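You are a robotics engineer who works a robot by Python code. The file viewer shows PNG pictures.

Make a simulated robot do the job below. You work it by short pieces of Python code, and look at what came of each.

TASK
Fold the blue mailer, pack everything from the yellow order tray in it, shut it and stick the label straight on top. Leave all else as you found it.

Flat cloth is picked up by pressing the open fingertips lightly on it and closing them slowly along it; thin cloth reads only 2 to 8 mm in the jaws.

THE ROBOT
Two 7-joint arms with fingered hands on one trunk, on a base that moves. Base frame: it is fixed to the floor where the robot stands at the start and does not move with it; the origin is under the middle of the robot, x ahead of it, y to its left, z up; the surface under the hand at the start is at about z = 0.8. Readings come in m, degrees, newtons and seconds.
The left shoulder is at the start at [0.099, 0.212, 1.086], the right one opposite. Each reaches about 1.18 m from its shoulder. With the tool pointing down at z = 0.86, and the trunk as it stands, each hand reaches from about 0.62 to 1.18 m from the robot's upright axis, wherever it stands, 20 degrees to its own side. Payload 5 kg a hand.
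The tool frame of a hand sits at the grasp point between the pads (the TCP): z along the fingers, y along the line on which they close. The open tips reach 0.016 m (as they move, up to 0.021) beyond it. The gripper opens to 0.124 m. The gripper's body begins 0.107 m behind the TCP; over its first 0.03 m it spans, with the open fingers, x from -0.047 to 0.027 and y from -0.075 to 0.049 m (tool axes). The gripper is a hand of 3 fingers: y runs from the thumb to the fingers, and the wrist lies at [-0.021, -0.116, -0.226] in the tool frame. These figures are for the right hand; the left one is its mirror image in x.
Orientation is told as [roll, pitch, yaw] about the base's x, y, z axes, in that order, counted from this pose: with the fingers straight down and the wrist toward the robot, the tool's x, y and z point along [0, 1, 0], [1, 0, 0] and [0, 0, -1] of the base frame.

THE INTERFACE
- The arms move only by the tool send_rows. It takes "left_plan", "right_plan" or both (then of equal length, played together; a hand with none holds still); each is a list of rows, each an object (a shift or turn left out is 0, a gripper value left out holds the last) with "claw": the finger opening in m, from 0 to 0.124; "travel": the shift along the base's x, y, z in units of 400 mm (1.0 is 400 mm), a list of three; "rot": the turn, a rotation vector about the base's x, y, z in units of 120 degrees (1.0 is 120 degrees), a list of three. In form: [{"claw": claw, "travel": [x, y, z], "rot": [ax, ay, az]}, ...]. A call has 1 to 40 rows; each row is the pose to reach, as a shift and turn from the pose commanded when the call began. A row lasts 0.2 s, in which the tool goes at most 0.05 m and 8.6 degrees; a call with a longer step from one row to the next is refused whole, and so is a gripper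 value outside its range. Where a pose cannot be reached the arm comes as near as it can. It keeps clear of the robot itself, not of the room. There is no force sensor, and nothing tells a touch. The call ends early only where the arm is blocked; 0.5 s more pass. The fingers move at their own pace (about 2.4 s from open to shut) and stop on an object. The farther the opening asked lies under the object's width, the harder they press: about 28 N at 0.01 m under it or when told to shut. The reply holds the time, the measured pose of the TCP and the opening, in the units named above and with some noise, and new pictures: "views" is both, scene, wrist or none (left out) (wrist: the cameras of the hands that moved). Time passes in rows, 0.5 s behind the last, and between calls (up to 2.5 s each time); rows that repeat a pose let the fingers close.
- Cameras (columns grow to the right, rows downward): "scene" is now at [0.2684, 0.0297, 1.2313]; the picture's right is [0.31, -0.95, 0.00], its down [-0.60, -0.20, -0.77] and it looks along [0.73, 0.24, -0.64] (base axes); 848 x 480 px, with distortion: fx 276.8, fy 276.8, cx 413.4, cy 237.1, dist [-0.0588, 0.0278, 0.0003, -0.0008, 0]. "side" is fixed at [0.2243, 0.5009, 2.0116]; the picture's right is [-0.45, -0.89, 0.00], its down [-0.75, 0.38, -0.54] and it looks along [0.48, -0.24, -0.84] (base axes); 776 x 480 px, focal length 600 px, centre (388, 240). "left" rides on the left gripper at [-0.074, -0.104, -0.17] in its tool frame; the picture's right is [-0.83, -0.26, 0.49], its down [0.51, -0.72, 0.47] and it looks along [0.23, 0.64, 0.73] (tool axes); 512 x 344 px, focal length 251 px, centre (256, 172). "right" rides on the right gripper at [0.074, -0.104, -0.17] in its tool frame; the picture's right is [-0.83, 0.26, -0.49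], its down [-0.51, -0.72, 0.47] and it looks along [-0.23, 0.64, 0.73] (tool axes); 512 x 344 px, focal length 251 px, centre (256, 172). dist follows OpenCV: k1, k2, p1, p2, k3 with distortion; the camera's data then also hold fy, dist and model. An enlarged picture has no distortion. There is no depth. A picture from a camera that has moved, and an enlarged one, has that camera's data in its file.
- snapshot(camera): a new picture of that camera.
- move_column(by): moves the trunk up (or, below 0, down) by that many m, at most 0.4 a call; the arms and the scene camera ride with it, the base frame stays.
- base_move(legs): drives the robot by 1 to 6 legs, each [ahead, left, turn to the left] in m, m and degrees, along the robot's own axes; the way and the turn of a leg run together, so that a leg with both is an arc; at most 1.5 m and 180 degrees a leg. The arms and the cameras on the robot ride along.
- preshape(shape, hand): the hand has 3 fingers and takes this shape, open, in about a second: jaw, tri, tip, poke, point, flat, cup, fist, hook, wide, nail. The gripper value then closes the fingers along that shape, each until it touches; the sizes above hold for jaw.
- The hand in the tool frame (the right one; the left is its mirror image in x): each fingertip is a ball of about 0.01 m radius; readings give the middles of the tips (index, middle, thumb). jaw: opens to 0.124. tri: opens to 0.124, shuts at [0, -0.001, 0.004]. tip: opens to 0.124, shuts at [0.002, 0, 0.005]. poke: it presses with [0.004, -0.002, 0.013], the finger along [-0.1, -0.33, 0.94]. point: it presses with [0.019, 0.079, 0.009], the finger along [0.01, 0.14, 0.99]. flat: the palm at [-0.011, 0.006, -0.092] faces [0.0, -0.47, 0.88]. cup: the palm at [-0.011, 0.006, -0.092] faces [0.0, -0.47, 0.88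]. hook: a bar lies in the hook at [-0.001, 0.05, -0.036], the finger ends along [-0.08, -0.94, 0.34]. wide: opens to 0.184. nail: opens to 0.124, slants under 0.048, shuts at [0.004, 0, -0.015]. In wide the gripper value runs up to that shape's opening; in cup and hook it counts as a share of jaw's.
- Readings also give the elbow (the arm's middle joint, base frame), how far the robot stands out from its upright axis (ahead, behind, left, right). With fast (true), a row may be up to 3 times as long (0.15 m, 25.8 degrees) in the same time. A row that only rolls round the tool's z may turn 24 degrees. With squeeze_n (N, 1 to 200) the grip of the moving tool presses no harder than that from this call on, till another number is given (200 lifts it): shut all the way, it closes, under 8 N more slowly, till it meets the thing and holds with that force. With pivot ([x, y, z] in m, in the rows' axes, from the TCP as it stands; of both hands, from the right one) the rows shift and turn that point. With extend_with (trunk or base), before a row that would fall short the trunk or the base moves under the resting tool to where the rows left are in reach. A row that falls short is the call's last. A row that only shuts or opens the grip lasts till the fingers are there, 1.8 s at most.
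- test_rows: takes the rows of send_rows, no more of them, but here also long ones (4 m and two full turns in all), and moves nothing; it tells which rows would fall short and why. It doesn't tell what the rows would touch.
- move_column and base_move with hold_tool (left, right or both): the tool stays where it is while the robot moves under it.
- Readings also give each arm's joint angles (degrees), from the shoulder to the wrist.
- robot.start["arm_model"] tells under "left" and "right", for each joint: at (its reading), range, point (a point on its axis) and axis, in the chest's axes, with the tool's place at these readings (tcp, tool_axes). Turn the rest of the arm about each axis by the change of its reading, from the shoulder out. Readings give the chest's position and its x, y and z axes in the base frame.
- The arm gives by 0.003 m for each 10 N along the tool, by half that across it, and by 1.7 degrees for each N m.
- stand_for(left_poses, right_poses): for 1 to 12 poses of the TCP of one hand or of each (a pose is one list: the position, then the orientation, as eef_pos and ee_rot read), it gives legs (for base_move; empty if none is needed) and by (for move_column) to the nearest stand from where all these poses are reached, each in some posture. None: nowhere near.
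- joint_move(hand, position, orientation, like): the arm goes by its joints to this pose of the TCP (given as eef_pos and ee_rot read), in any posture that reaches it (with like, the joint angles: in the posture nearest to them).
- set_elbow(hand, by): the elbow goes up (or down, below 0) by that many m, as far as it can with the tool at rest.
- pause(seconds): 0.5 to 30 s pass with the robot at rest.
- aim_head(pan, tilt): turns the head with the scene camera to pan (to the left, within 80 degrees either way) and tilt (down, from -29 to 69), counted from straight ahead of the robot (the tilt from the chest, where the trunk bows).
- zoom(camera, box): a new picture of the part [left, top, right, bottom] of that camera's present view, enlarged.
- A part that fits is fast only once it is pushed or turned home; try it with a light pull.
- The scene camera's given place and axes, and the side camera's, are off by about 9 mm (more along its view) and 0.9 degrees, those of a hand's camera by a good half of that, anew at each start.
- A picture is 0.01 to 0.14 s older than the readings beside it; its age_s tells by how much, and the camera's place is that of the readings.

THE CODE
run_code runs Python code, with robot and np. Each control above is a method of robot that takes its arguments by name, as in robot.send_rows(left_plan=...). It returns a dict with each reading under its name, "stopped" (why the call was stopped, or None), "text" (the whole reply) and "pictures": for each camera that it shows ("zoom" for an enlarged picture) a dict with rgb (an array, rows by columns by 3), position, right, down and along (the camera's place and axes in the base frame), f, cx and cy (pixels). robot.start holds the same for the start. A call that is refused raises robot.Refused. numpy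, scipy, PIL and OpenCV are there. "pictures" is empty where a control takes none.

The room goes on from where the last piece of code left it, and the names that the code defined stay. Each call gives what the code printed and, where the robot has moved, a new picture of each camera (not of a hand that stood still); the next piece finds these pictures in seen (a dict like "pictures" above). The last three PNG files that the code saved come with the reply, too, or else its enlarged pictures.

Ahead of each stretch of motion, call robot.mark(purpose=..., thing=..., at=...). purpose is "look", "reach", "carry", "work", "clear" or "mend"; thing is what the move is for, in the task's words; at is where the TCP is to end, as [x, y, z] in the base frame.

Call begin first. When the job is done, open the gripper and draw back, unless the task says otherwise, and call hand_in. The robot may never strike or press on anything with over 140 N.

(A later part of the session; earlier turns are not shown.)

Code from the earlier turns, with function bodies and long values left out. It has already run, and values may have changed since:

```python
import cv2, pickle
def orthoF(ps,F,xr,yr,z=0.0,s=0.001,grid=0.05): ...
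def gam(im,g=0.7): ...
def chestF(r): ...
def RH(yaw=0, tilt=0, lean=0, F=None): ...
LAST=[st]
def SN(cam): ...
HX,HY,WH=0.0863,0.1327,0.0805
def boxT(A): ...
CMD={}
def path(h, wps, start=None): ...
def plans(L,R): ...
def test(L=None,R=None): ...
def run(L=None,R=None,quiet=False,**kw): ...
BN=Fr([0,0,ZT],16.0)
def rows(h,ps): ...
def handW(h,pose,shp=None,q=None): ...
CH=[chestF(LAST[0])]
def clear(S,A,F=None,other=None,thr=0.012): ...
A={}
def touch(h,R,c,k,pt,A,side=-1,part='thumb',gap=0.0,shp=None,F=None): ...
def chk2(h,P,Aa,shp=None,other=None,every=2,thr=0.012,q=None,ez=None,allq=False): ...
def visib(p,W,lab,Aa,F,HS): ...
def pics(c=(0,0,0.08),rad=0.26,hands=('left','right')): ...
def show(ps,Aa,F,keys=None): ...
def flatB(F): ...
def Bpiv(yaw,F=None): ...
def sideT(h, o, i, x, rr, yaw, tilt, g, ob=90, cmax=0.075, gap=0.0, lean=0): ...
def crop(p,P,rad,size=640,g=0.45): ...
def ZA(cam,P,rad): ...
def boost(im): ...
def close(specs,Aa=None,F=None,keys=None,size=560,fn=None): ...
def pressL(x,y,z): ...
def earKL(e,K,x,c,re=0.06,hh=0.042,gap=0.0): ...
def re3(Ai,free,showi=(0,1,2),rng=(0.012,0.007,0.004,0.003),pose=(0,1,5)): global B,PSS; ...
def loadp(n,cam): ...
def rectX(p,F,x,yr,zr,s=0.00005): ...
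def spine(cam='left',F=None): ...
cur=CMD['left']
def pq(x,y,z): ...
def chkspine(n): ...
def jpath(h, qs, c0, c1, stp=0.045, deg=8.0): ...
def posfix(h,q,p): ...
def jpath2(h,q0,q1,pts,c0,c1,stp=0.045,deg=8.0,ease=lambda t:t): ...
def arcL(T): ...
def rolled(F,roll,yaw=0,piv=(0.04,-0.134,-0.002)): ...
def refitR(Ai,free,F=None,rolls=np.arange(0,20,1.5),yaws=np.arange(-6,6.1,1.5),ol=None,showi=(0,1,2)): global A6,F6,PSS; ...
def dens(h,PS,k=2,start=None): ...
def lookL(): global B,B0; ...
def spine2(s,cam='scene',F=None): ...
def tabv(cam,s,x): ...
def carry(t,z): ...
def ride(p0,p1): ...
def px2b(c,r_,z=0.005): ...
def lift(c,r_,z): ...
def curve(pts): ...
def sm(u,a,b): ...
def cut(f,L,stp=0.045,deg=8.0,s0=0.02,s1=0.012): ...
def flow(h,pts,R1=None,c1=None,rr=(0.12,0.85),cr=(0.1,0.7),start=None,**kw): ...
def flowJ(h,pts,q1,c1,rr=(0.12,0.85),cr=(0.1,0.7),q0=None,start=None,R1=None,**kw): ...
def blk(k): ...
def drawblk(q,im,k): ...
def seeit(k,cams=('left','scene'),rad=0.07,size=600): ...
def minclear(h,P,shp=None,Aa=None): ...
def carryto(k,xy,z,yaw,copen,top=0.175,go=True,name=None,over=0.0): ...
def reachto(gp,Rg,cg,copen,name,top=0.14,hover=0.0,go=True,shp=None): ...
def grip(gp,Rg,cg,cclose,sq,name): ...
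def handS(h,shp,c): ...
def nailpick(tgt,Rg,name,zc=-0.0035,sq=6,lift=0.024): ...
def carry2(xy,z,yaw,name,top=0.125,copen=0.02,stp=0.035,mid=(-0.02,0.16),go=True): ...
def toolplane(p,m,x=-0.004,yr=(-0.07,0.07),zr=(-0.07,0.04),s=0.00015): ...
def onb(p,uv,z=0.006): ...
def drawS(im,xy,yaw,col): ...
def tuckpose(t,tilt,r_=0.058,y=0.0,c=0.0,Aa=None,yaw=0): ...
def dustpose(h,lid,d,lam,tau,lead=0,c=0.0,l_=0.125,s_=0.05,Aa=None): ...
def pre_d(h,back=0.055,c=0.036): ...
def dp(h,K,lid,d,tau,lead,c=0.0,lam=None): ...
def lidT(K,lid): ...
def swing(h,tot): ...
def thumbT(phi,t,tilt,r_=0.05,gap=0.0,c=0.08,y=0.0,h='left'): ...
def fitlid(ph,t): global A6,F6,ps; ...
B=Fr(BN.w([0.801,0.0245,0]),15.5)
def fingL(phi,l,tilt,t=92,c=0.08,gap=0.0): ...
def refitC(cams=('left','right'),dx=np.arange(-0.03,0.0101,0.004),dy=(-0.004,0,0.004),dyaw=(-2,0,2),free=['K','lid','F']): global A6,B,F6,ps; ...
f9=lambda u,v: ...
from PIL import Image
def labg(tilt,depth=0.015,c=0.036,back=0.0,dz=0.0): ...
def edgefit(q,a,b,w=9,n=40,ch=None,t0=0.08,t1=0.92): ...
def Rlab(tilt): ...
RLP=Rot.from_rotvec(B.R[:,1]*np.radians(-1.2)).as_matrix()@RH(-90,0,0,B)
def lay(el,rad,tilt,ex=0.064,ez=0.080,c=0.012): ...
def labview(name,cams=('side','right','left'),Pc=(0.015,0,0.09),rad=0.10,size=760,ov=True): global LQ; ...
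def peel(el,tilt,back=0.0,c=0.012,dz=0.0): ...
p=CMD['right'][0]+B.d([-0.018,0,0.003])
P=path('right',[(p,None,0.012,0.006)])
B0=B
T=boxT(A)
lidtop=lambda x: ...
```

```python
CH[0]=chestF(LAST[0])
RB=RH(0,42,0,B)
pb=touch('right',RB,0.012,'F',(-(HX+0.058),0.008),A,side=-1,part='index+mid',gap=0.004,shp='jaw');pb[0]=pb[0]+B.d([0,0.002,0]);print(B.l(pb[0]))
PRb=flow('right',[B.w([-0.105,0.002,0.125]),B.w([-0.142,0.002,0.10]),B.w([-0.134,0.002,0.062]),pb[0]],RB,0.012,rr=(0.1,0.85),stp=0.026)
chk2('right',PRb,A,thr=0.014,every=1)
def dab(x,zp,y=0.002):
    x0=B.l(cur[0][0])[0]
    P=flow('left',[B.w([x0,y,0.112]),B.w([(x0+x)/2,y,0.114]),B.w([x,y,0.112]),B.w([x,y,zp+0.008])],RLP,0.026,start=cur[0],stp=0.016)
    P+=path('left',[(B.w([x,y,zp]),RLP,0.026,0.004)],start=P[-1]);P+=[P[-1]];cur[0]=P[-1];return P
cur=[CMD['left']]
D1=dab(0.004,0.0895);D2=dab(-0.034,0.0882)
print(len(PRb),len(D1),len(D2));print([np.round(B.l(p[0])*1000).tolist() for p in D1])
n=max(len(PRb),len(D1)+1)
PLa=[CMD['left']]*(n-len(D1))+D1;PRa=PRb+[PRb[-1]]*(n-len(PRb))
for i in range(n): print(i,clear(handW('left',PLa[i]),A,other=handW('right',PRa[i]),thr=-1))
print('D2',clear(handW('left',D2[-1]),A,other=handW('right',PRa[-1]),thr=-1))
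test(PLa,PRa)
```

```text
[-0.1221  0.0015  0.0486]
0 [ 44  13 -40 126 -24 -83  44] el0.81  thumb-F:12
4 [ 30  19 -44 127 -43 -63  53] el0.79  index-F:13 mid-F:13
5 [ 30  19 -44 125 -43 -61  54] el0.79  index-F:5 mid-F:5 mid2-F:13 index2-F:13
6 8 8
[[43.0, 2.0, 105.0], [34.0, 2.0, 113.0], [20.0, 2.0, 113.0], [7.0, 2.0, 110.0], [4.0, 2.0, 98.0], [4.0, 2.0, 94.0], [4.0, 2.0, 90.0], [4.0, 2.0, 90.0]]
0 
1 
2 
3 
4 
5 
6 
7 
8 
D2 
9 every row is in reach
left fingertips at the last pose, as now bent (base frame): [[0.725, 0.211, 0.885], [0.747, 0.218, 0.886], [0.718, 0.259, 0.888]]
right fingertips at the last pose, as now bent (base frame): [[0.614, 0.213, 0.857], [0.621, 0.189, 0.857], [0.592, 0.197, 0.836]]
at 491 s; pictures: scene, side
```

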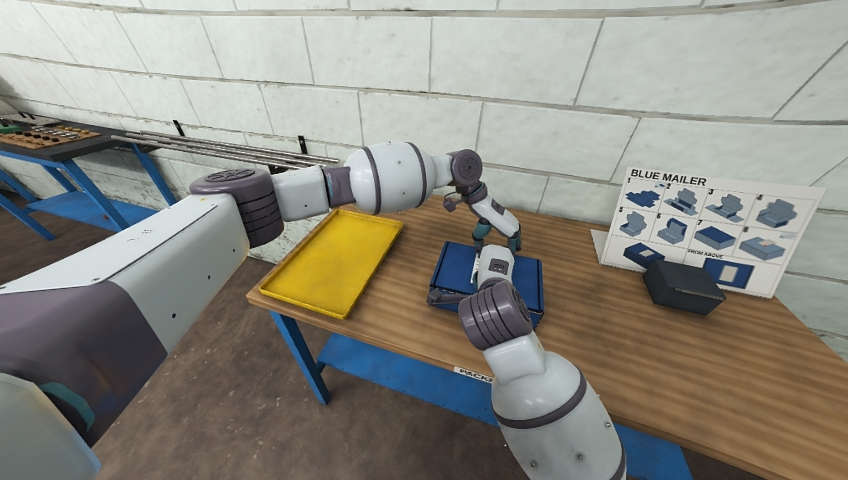

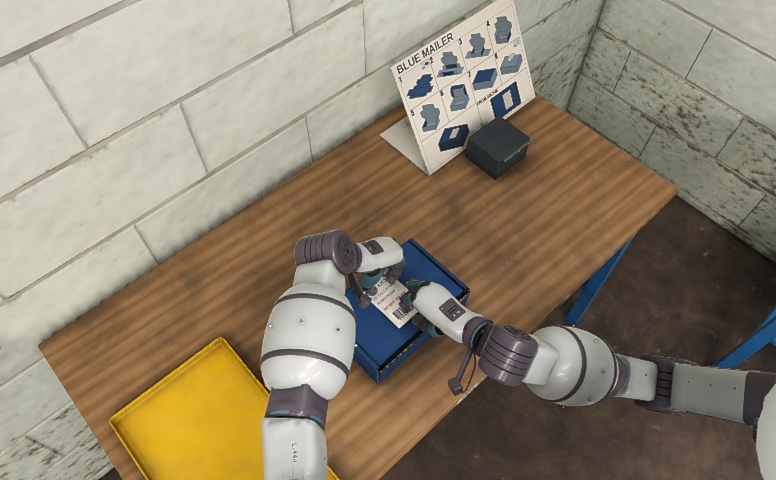

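```python
robot.mark(purpose='work',thing='label',at=PLa[-1][0].tolist())
r=run(PLa[:3],PRa[:3])
labview('lab15.png',rad=0.085,Pc=(0.01,0,0.09),ov=True)
```

```text
t 492.8
  left box [ 33.2   0.7 111.6] err [-0.4 -1.3 -1.5] 0.3deg w 0.0269 q [104.  32. -84.  82. 105. -60. -47.] el [0.35 0.57 1.16]
     tips [[25.3, -22.4, 106.3], [48.2, -22.1, 106.9], [33.4, 24.8, 108.7]] tool [[-8.1, 23.1, 5.1], [14.8, 22.8, 5.0], [0.2, -24.1, 2.9]]
  right box [-128.1    3.8  109.1] err [0.2 1.8 0.3] 0.2deg w 0.0122 q [ 38.  18. -46. 132. -33. -77.  49.] el [ 0.28 -0.25  0.8 ]
     tips [[-112.1, 12.2, 114.3], [-112.9, -13.4, 114.2], [-138.9, 3.8, 95.7]] tool [[9.1, 15.7, 5.2], [-16.6, 16.0, 4.9], [-0.7, -16.6, 4.5]]
at 493 s; pictures: scene, right, left, side
```

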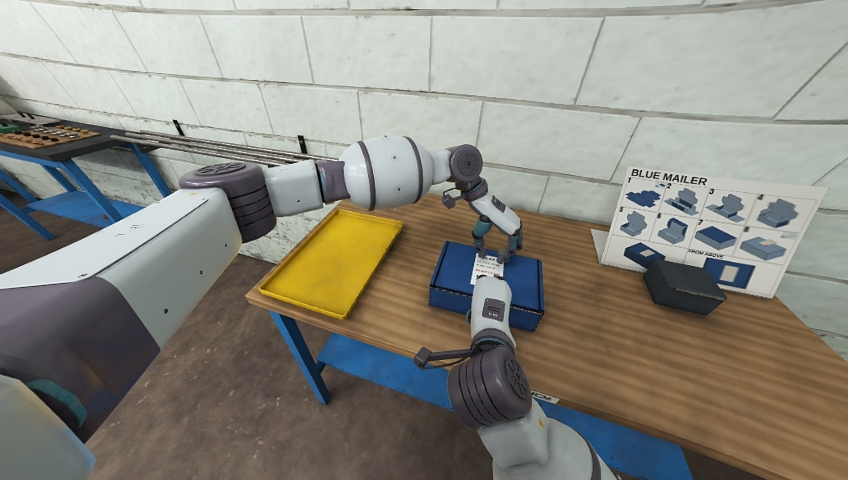

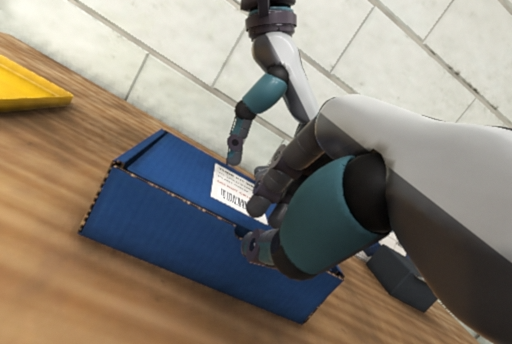

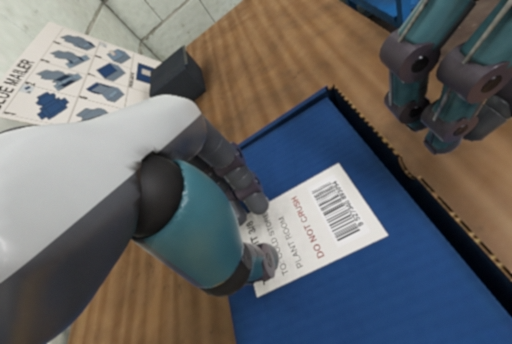

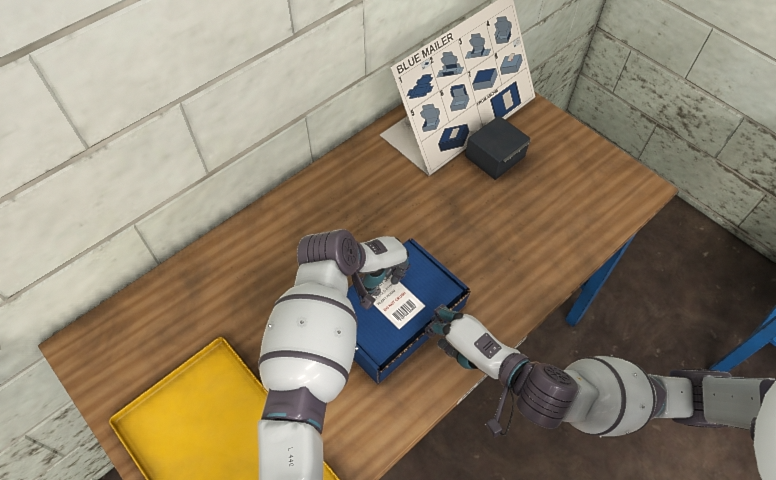

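View /workdir/runs/start0/lab15.png

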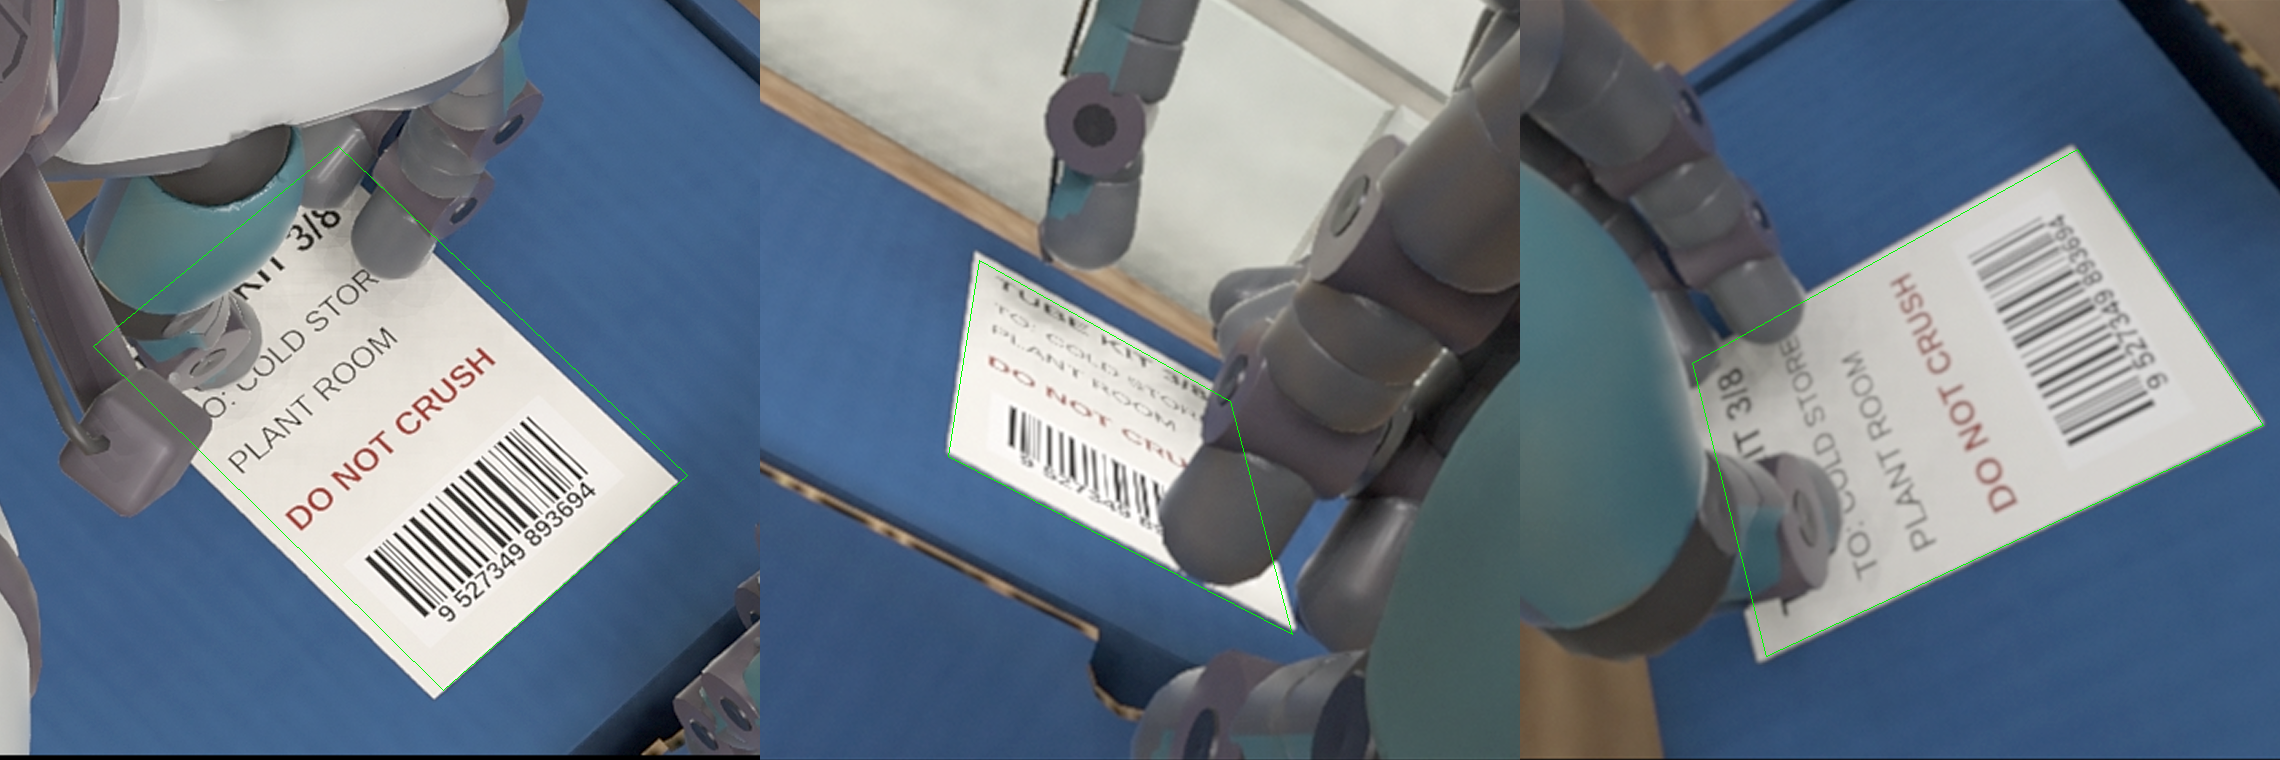

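```python
r=run(PLa[3:],PRa[3:])
robot.mark(purpose='work',thing='label',at=D2[-1][0].tolist())
r=run(D2,None)
labview('lab16.png',rad=0.13,Pc=(-0.02,0,0.08),ov=True)
```

```text
t 495.0
  left box [ 4.9  1.7 95.9] err [ 0.9 -0.3  6.4] 0.5deg w 0.0261 q [102.  34. -85.  87. 102. -58. -44.] el [0.34 0.58 1.15]
     tips [[-4.4, -21.3, 90.4], [19.9, -21.0, 91.1], [4.4, 25.3, 92.3]] tool [[-9.5, 23.0, 5.1], [14.8, 22.8, 5.0], [-0.5, -23.5, 3.8]]
  right box [-124.3    2.3   49.3] err [-2.2  0.8  0.7] 0.3deg w 0.0122 q [ 34.  22. -48. 126. -43. -65.  59.] el [ 0.25 -0.29  0.81]
     tips [[-109.1, 11.4, 55.9], [-109.6, -13.4, 56.8], [-133.7, 1.7, 34.9]] tool [[9.1, 15.7, 5.2], [-15.7, 16.0, 4.3], [-0.7, -16.6, 4.5]]
t 496.8
  left box [-33.3   1.   94.5] err [ 0.7 -1.   6.3] 0.4deg w 0.0265 q [102.  37. -86.  94. 100. -55. -40.] el [0.32 0.6  1.16]
     tips [[-40.9, -20.8, 88.9], [-18.3, -21.7, 89.7], [-32.6, 25.0, 90.3]] tool [[-7.8, 21.8, 5.3], [14.8, 22.8, 5.0], [0.7, -24.0, 4.3]]
  right box [-123.7    2.5   49.2] err [-1.6  1.   0.6] 0.3deg w 0.0115 q [ 34.  22. -48. 125. -43. -65.  59.] el [ 0.25 -0.29  0.81]
     tips [[-108.5, 11.5, 55.8], [-108.6, -12.0, 56.0], [-133.1, 1.8, 34.8]] tool [[9.1, 15.7, 5.2], [-14.4, 15.8, 5.1], [-0.7, -16.6, 4.5]]
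at 497 s; pictures: scene, right, left, side
```

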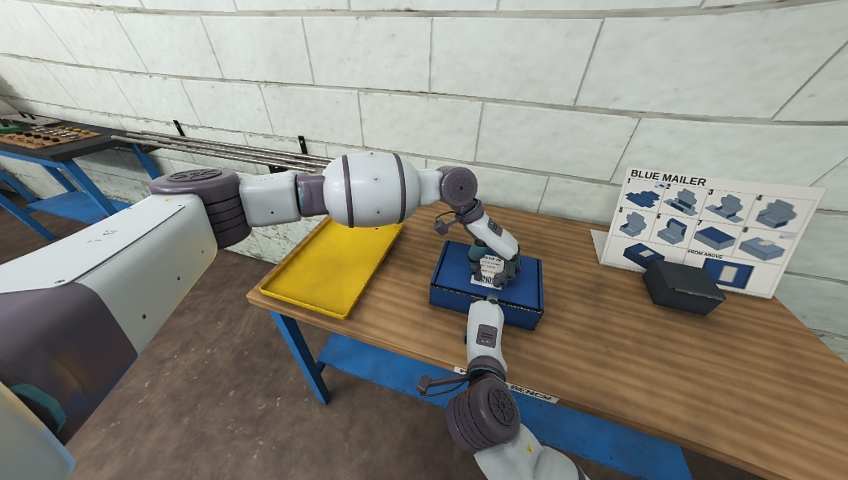

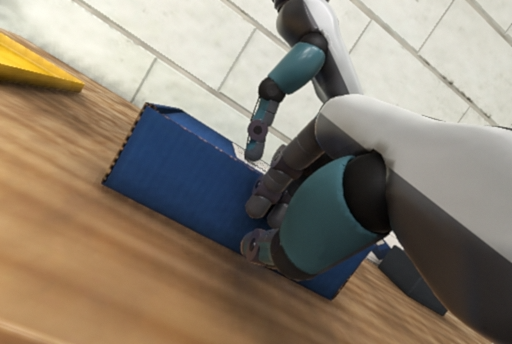

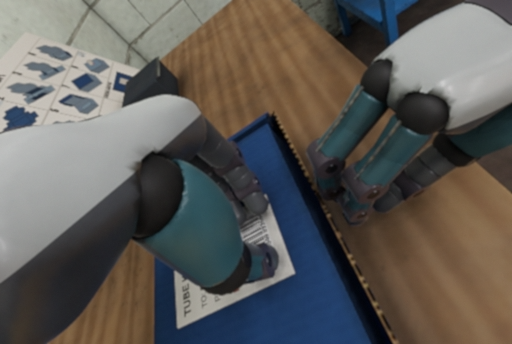

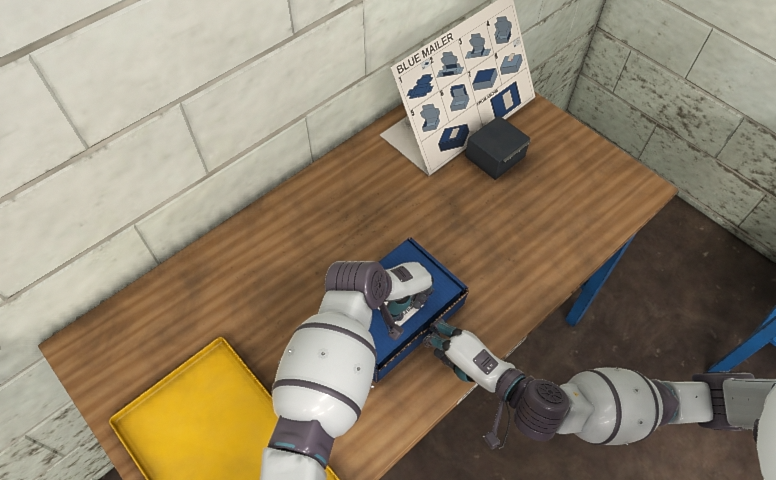

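View /workdir/runs/start0/lab16.png

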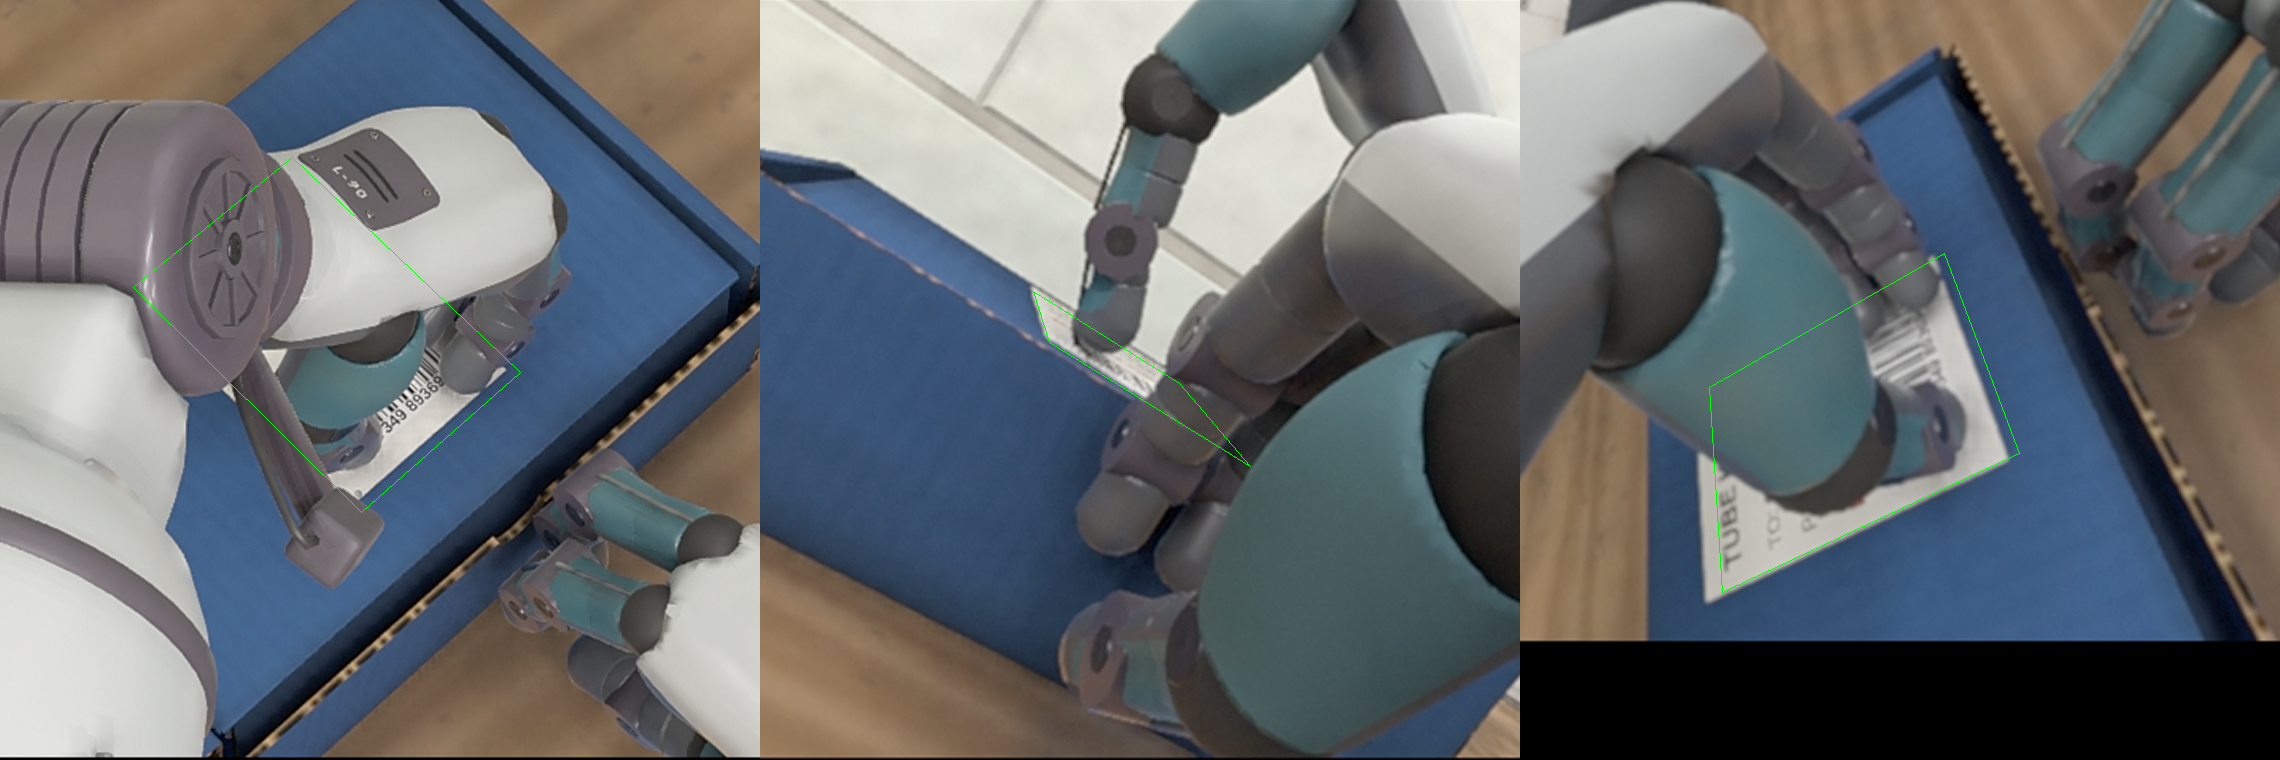

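```python
pl=CMD['left'][0]+B.d([-0.009,0,0.0012]);pr=CMD['right'][0]+B.d([0.013,0,0])
PL_=[CMD['left']]+path('left',[(pl,None,None,0.0023)]);PR_=path('right',[(pr,None,None,0.003)]);print(len(PL_),len(PR_))
robot.mark(purpose='work',thing='lid of the blue mailer',at=pl.tolist())
r=run(PL_,PR_)
B0=B
refitC(('left','right'),dx=(-0.004,-0.002,0,0.002,0.004,0.006),dy=(-0.002,0,0.002),dyaw=(-1,0,1))
print(np.round(B0.l(B.o)*1000,1))
labview('lab17.png',rad=0.16,Pc=(-0.02,0,0.08),ov=True)
```

```text
5 5
t 498.3
  left box [-41.5   1.9  94.4] err [ 1.5 -0.1  5. ] 0.5deg w 0.0274 q [102.  38. -86.  96.  99. -55. -39.] el [0.31 0.6  1.16]
     tips [[-49.7, -21.8, 89.4], [-26.5, -20.8, 89.8], [-38.9, 24.9, 92.0]] tool [[-8.4, 23.7, 4.7], [14.8, 22.8, 5.0], [2.6, -23.0, 2.5]]
  right box [-111.9    4.    49.5] err [-2.7  2.5  0.9] 0.4deg w 0.0105 q [ 34.  22. -48. 124. -43. -64.  59.] el [ 0.26 -0.29  0.8 ]
     tips [[-96.7, 13.0, 56.2], [-99.6, -11.3, 54.9], [-121.2, 3.3, 35.0]] tool [[9.1, 15.7, 5.2], [-15.2, 12.8, 4.3], [-0.7, -16.6, 4.5]]
(np.float64(702.7477683562838), 0.002, 0, 0)
n [500, 343, 215, 229] bench [0.7614 0.0257 0.    ] yaw 16.8 pitch 0.0 roll 0.0 K=86.1(0.3) lid=96.5(0.5) F=89.6(0.2)
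v127.png
phi -2.6635336780244074
[4.3 0.4 0. ]
at 498 s; pictures: scene, right, left, side
```

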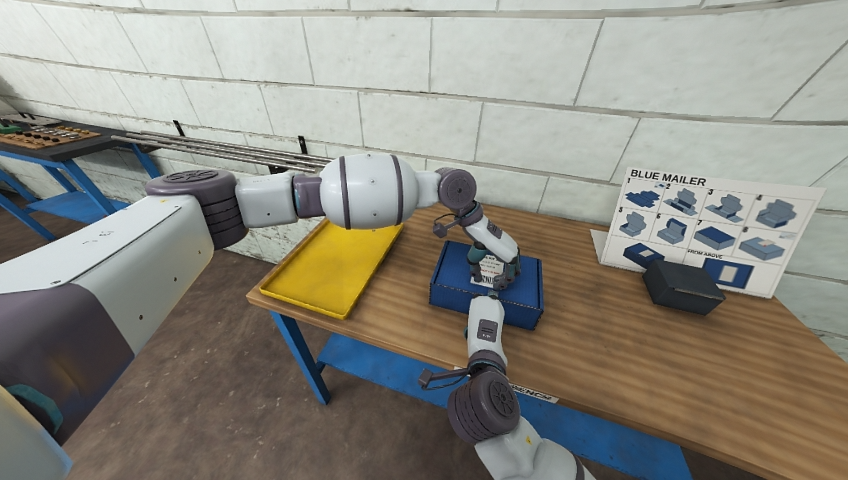

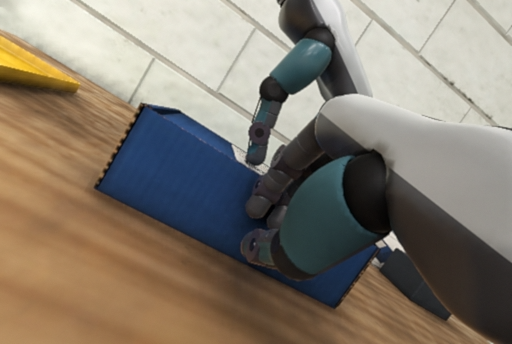

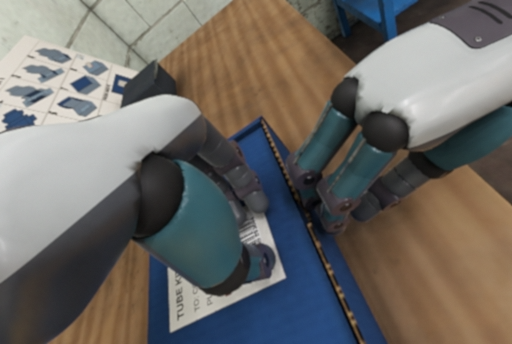

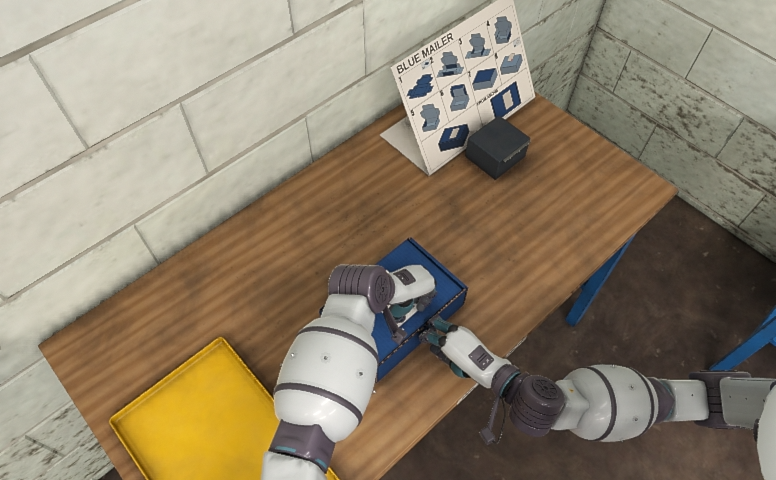

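View /workdir/runs/start0/lab17.png

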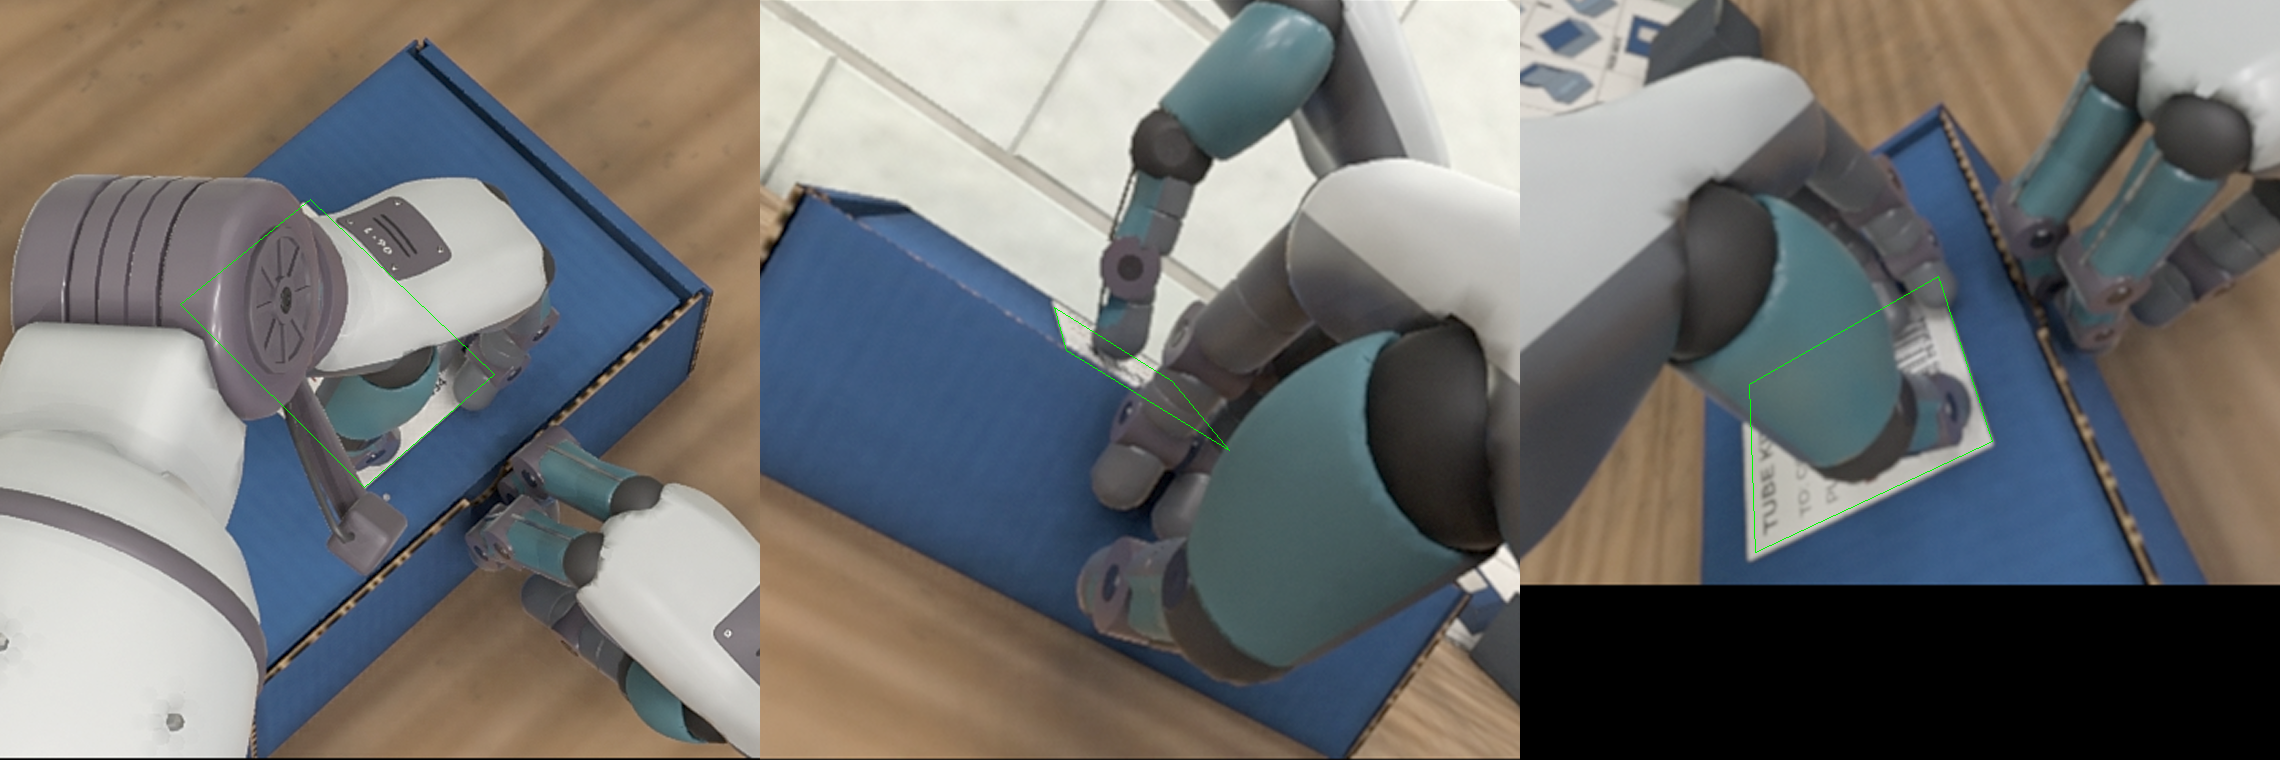

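```python
CH[0]=chestF(LAST[0])
l0=B.l(CMD['left'][0]);r0=B.l(CMD['right'][0])
PLw=flow('left',[B.w([l0[0],l0[1],0.135]),B.w([l0[0],0.07,0.19]),B.w([-0.03,0.22,0.21])],RH(-75,5,0,B),0.10,rr=(0.2,0.95),cr=(0.2,1.0),stp=0.035)
PRw=flow('right',[B.w([r0[0]-0.045,r0[1],r0[2]+0.008]),B.w([-0.19,-0.05,0.12]),B.w([-0.18,-0.19,0.20])],RH(15,42,0,B),0.10,rr=(0.2,0.95),cr=(0.25,1.0),stp=0.035)
PP,n=plans(PLw,PRw);print(len(PLw),len(PRw))
for i in range(n):
    o=handW('right',PP['right'][i]);print(i,clear(handW('left',PP['left'][i]),A,other=o,thr=0.012),'|',clear(o,A,thr=0.012))
chk2('left',PLw,A,every=3);chk2('right',PRw,A,every=3);test(PLw,PRw)
```

```text
9 9
0  | 
1  | 
2  | 
3  | 
4  | 
5  | 
6  | 
7  | 
8  | 
8 [ 95  57 -64  98 106 -66 -41] el1.16  
6 [ 28  53 -28 144 -11 -54  57] el0.95 IKERR 0.033 
8 [ 25  61 -21 144  -5 -49  62] el1.01 IKERR 0.038 
9 right hand would fall short: row 5, 6, 7, 8, 9 (row 5: joint 4 at its end (1 is at the shoulder); short by 0.004 m and 0.0 degrees; the last pose is in reach with the trunk moved by 0.05 m; with extend_with the robot looks for a place from which the rows are in reach)
left fingertips at the last pose, as now bent (base frame): [[0.639, 0.411, 1.008], [0.659, 0.424, 1.008], [0.624, 0.456, 1.006]]
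right fingertips at the last pose, as now bent (base frame): [[0.614, 0.017, 1.009], [0.624, -0.005, 1.008], [0.597, -0.004, 0.988]]
at 498 s; pictures: scene, side
```

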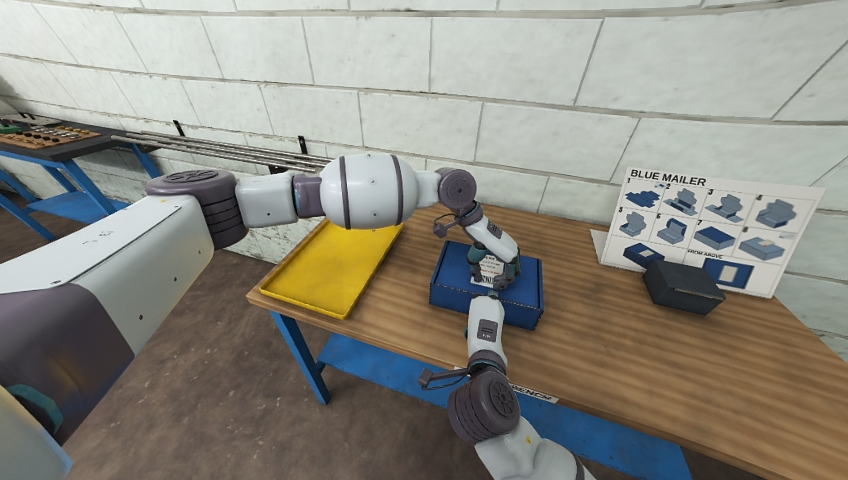

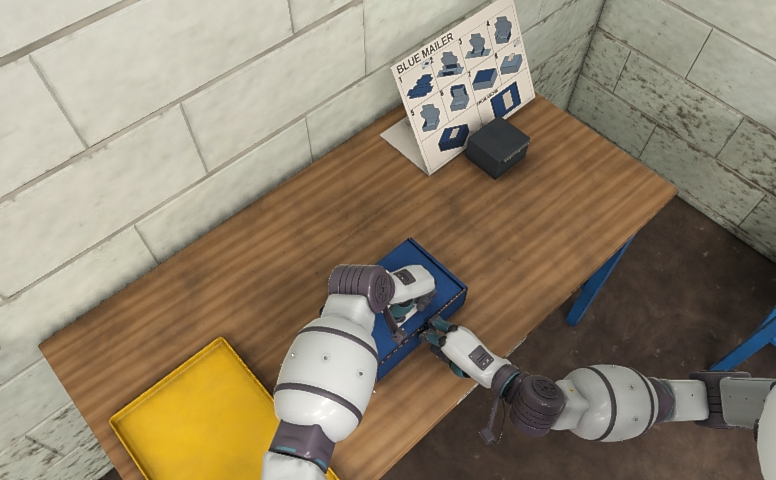

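```python
PRw=flow('right',[B.w([r0[0]-0.04,r0[1],r0[2]+0.008]),B.w([-0.165,-0.06,0.12]),B.w([-0.11,-0.25,0.20])],RH(20,25,0,B),0.10,rr=(0.12,0.9),cr=(0.25,1.0),stp=0.038)
PP,n=plans(PLw,PRw);print(len(PLw),len(PRw))
bad=False
for i in range(n):
    o=handW('right',PP['right'][i]);s=clear(handW('left',PP['left'][i]),A,other=o,thr=0.01)+clear(o,A,thr=0.01)
    if s: print(i,s);bad=True
t=robot.test_rows(left_plan=rows('left',PP['left']),right_plan=rows('right',PP['right']))['text'];print(t[:200])
if not bad and 'every row is in reach' in t:
    robot.mark(purpose='clear',thing='blue mailer',at=PLw[-1][0].tolist())
    r=run(PLw,PRw)
```

```text
9 10
every row is in reach
left fingertips at the last pose, as now bent (base frame): [[0.639, 0.411, 1.008], [0.659, 0.424, 1.008], [0.624, 0.456, 1.006]]
right fingertips at the last pose, as now bent (
t 501.5
  left box [-28.  218.2 208.7] err [ 2.  -1.8 -1.3] 0.1deg w 0.1003 q [106.  59. -79.  98. 112. -60. -43.] el [0.16 0.7  1.21]
     tips [[-21.1, 159.0, 209.0], [2.7, 165.1, 208.6], [-43.9, 276.4, 200.0]] tool [[-8.7, 58.8, 4.9], [15.9, 59.0, 5.2], [-0.3, -60.9, 3.4]]
  right box [-112.5 -248.3  200.1] err [-2.5  1.7  0.1] 0.2deg w 0.1015 q [ 45.  68. -25. 134.  36. -49.  41.] el [ 0.34 -0.56  1.08]
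     tips [[-64.1, -220.4, 219.4], [-54.3, -244.6, 220.3], [-163.7, -266.4, 170.7]] tool [[9.8, 58.0, 5.6], [-16.3, 59.3, 5.3], [0.4, -61.7, 3.8]]
at 502 s; pictures: scene, right, left, side
```

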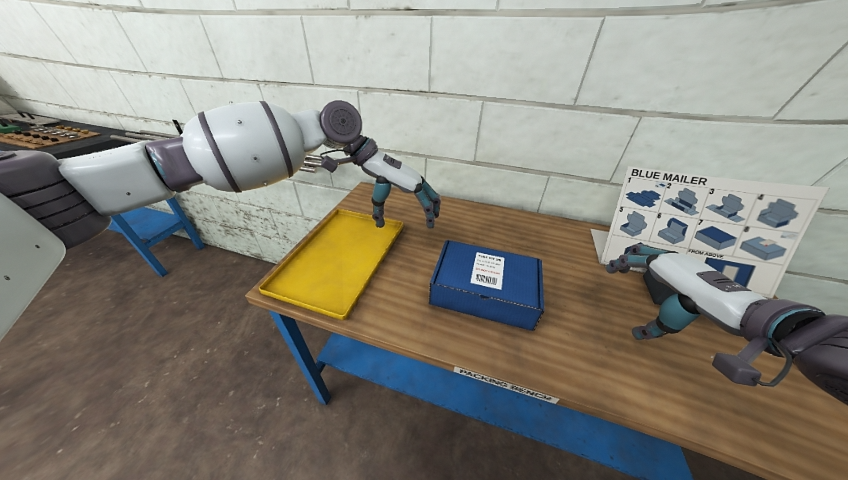

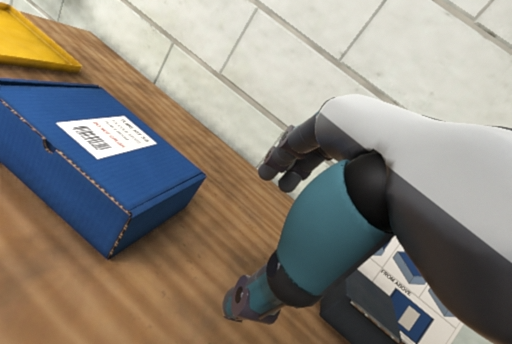

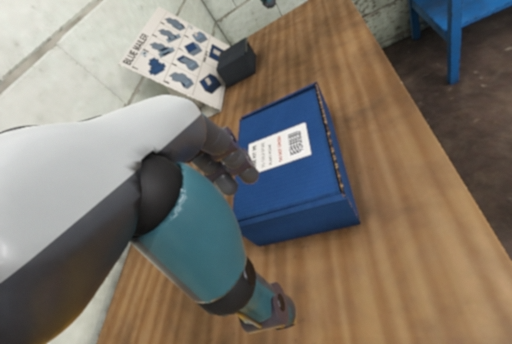

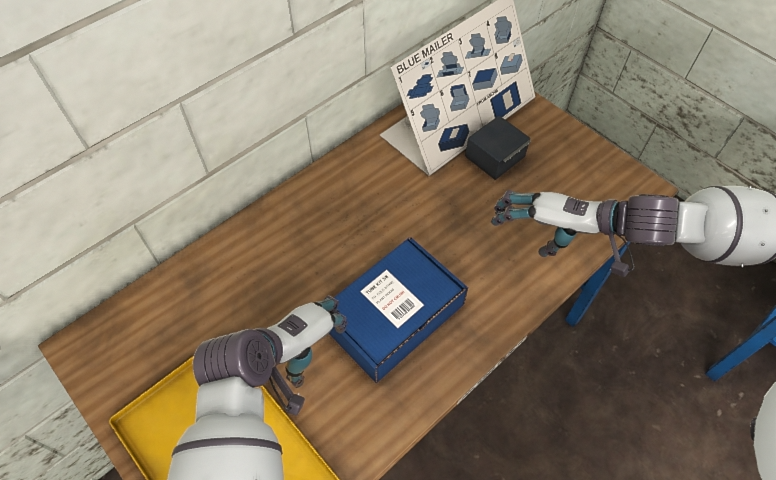

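```python
refitC(('left','right'),dx=(-0.002,0,0.002),dy=(-0.002,0,0.002),dyaw=(-1,0,1))
Pc=B.w([0,0,0.06]);zs=ZA('scene',Pc,0.15);zd=ZA('side',Pc,0.18);zr=ZA('right',Pc,0.17)
ims=[]
for z_ in (zs,zd):
    o=orthoF(z_,B,(-0.11,0.11),(-0.16,0.16),z=0.078,s=0.0004,grid=0.05);ims.append(gam(o,0.7))
    g=o[:,:,0].astype(np.uint8);mk=((o.min(2)>150)).astype(np.uint8);mk=cv2.morphologyEx(mk,cv2.MORPH_CLOSE,np.ones((9,9),np.uint8));mk[:80]=0;mk[-100:]=0;mk[:,:250]=0;mk[:,-250:]=0
    cs,_=cv2.findContours(mk,cv2.RETR_EXTERNAL,cv2.CHAIN_APPROX_NONE);c=max(cs,key=cv2.contourArea);(u,v),(w_,h_),a_=cv2.minAreaRect(c)
    print('label centre x,y mm',round(110-v*0.4,1),round(160-u*0.4,1),'size',round(w_*0.4,1),round(h_*0.4,1),'angle',round((a_+45)%90-45,2))
T=boxT(A);print('lid centre',T['lid'][:3,:3]@np.array([(0.3358+0.1663)/2,0,-0.001])+T['lid'][:3,3])
top=np.hstack(ims);bot=np.hstack([cv2.resize(gam(z['rgb'],0.7),(800,int(800*z['rgb'].shape[0]/z['rgb'].shape[1])))[:450] for z in (zs,zd)])
Image.fromarray(np.vstack([top,bot])).save('fin1.png')
s0=robot.start['pictures']['side']['rgb'];s1=SN('side')['rgb']
Image.fromarray(np.hstack([s0,s1])).save('fin2.png')
```

```text
(np.float64(1186.5624098501148), 0, 0, 0)
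n [648, 636, 601, 610] bench [0.7613 0.0256 0.    ] yaw 16.7 pitch 0.0 roll 0.0 K=85.8(0.2) lid=97.1(0.3) F=90.0(0.2)
v128.png
phi -2.865238178335815
label centre x,y mm 8.0 3.1 size 117.8 76.5 angle -0.56
label centre x,y mm 7.2 2.6 size 116.0 76.4 angle 0.0
lid centre [0.0075 0.     0.0745]
at 502 s; pictures: fin1.png, fin2.png
```

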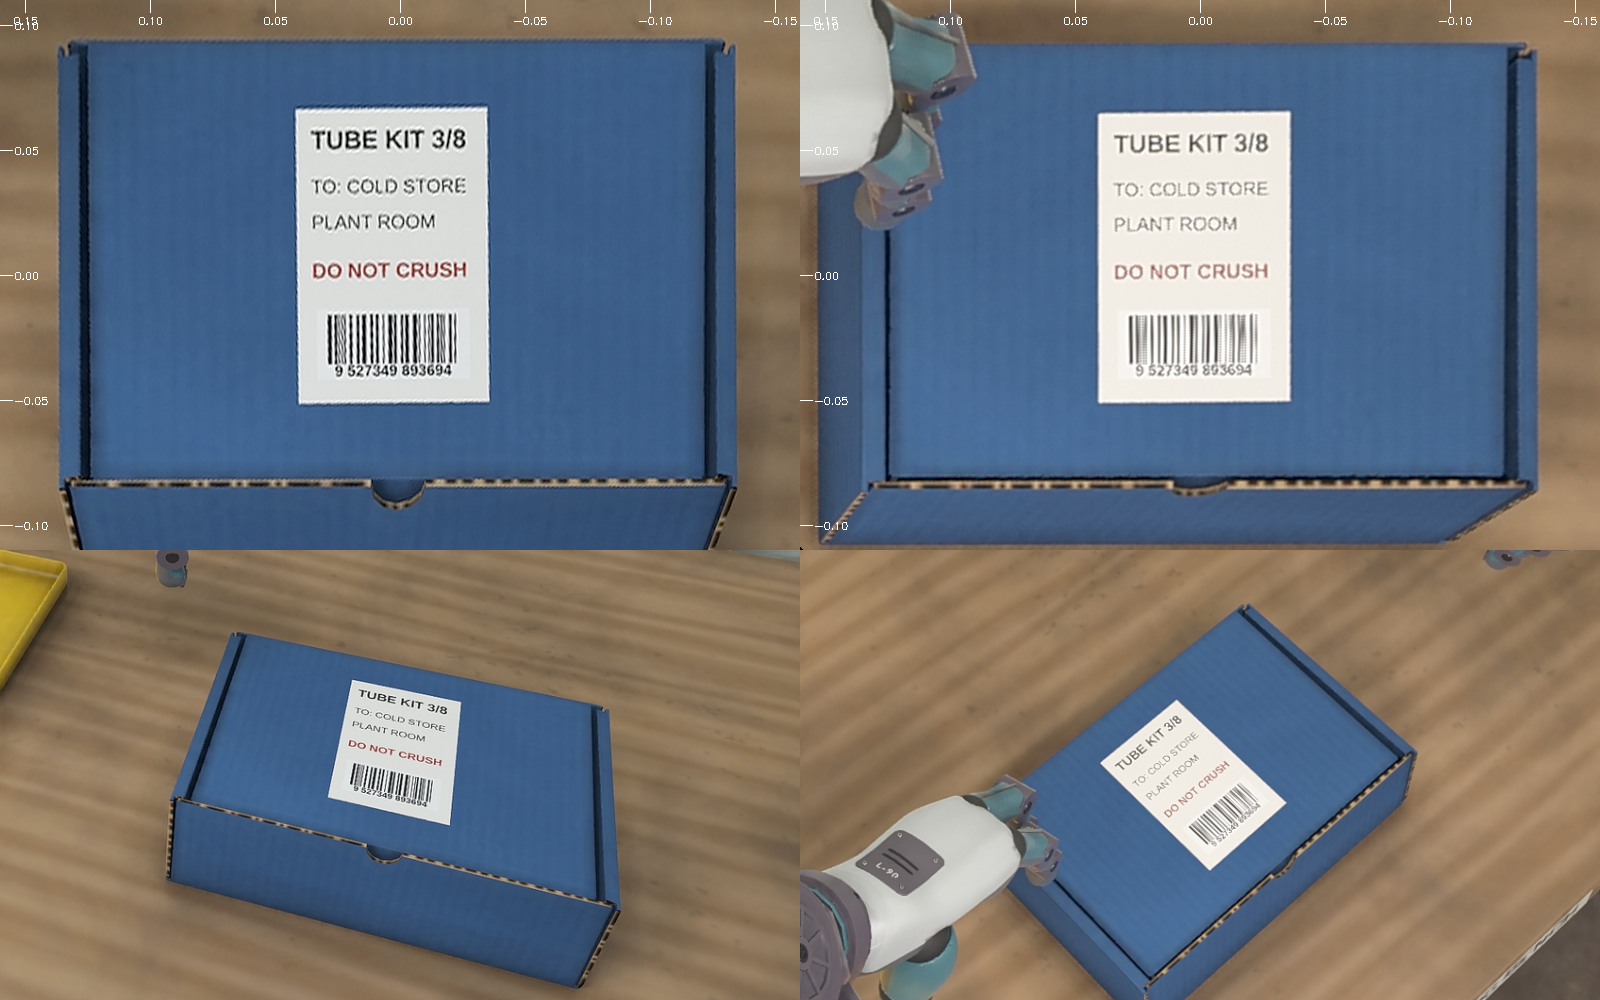

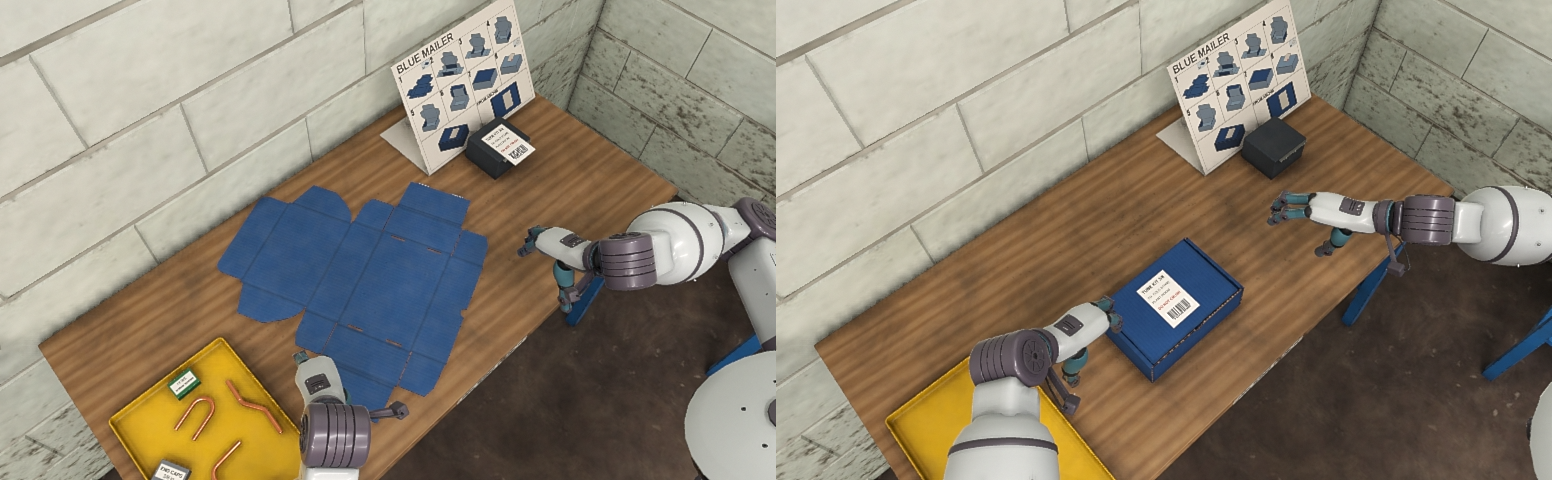

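```python
LAST[0]=robot.pause(seconds=3)
refitC(('left','right'),dx=(0,),dy=(0,),dyaw=(0,))
a=ZA('right',B.w([0.005,0,0.078]),0.09);b=ZA('scene',BN.w([0.76,0.48,0.0]),0.24)
Image.fromarray(np.hstack([cv2.resize(gam(z['rgb'],0.75),(int(520*z['rgb'].shape[1]/z['rgb'].shape[0]),520)) for z in (a,b)])).save('fin3.png')
```

```text
(np.float64(1168.7476645061606), 0, 0, 0)
n [648, 635, 602, 609] bench [0.7614 0.0256 0.    ] yaw 16.7 pitch 0.0 roll 0.0 K=85.8(0.2) lid=97.1(0.3) F=90.0(0.2)
v129.png
phi -2.8780145980129106
at 505 s; pictures: scene, side, fin3.png
```

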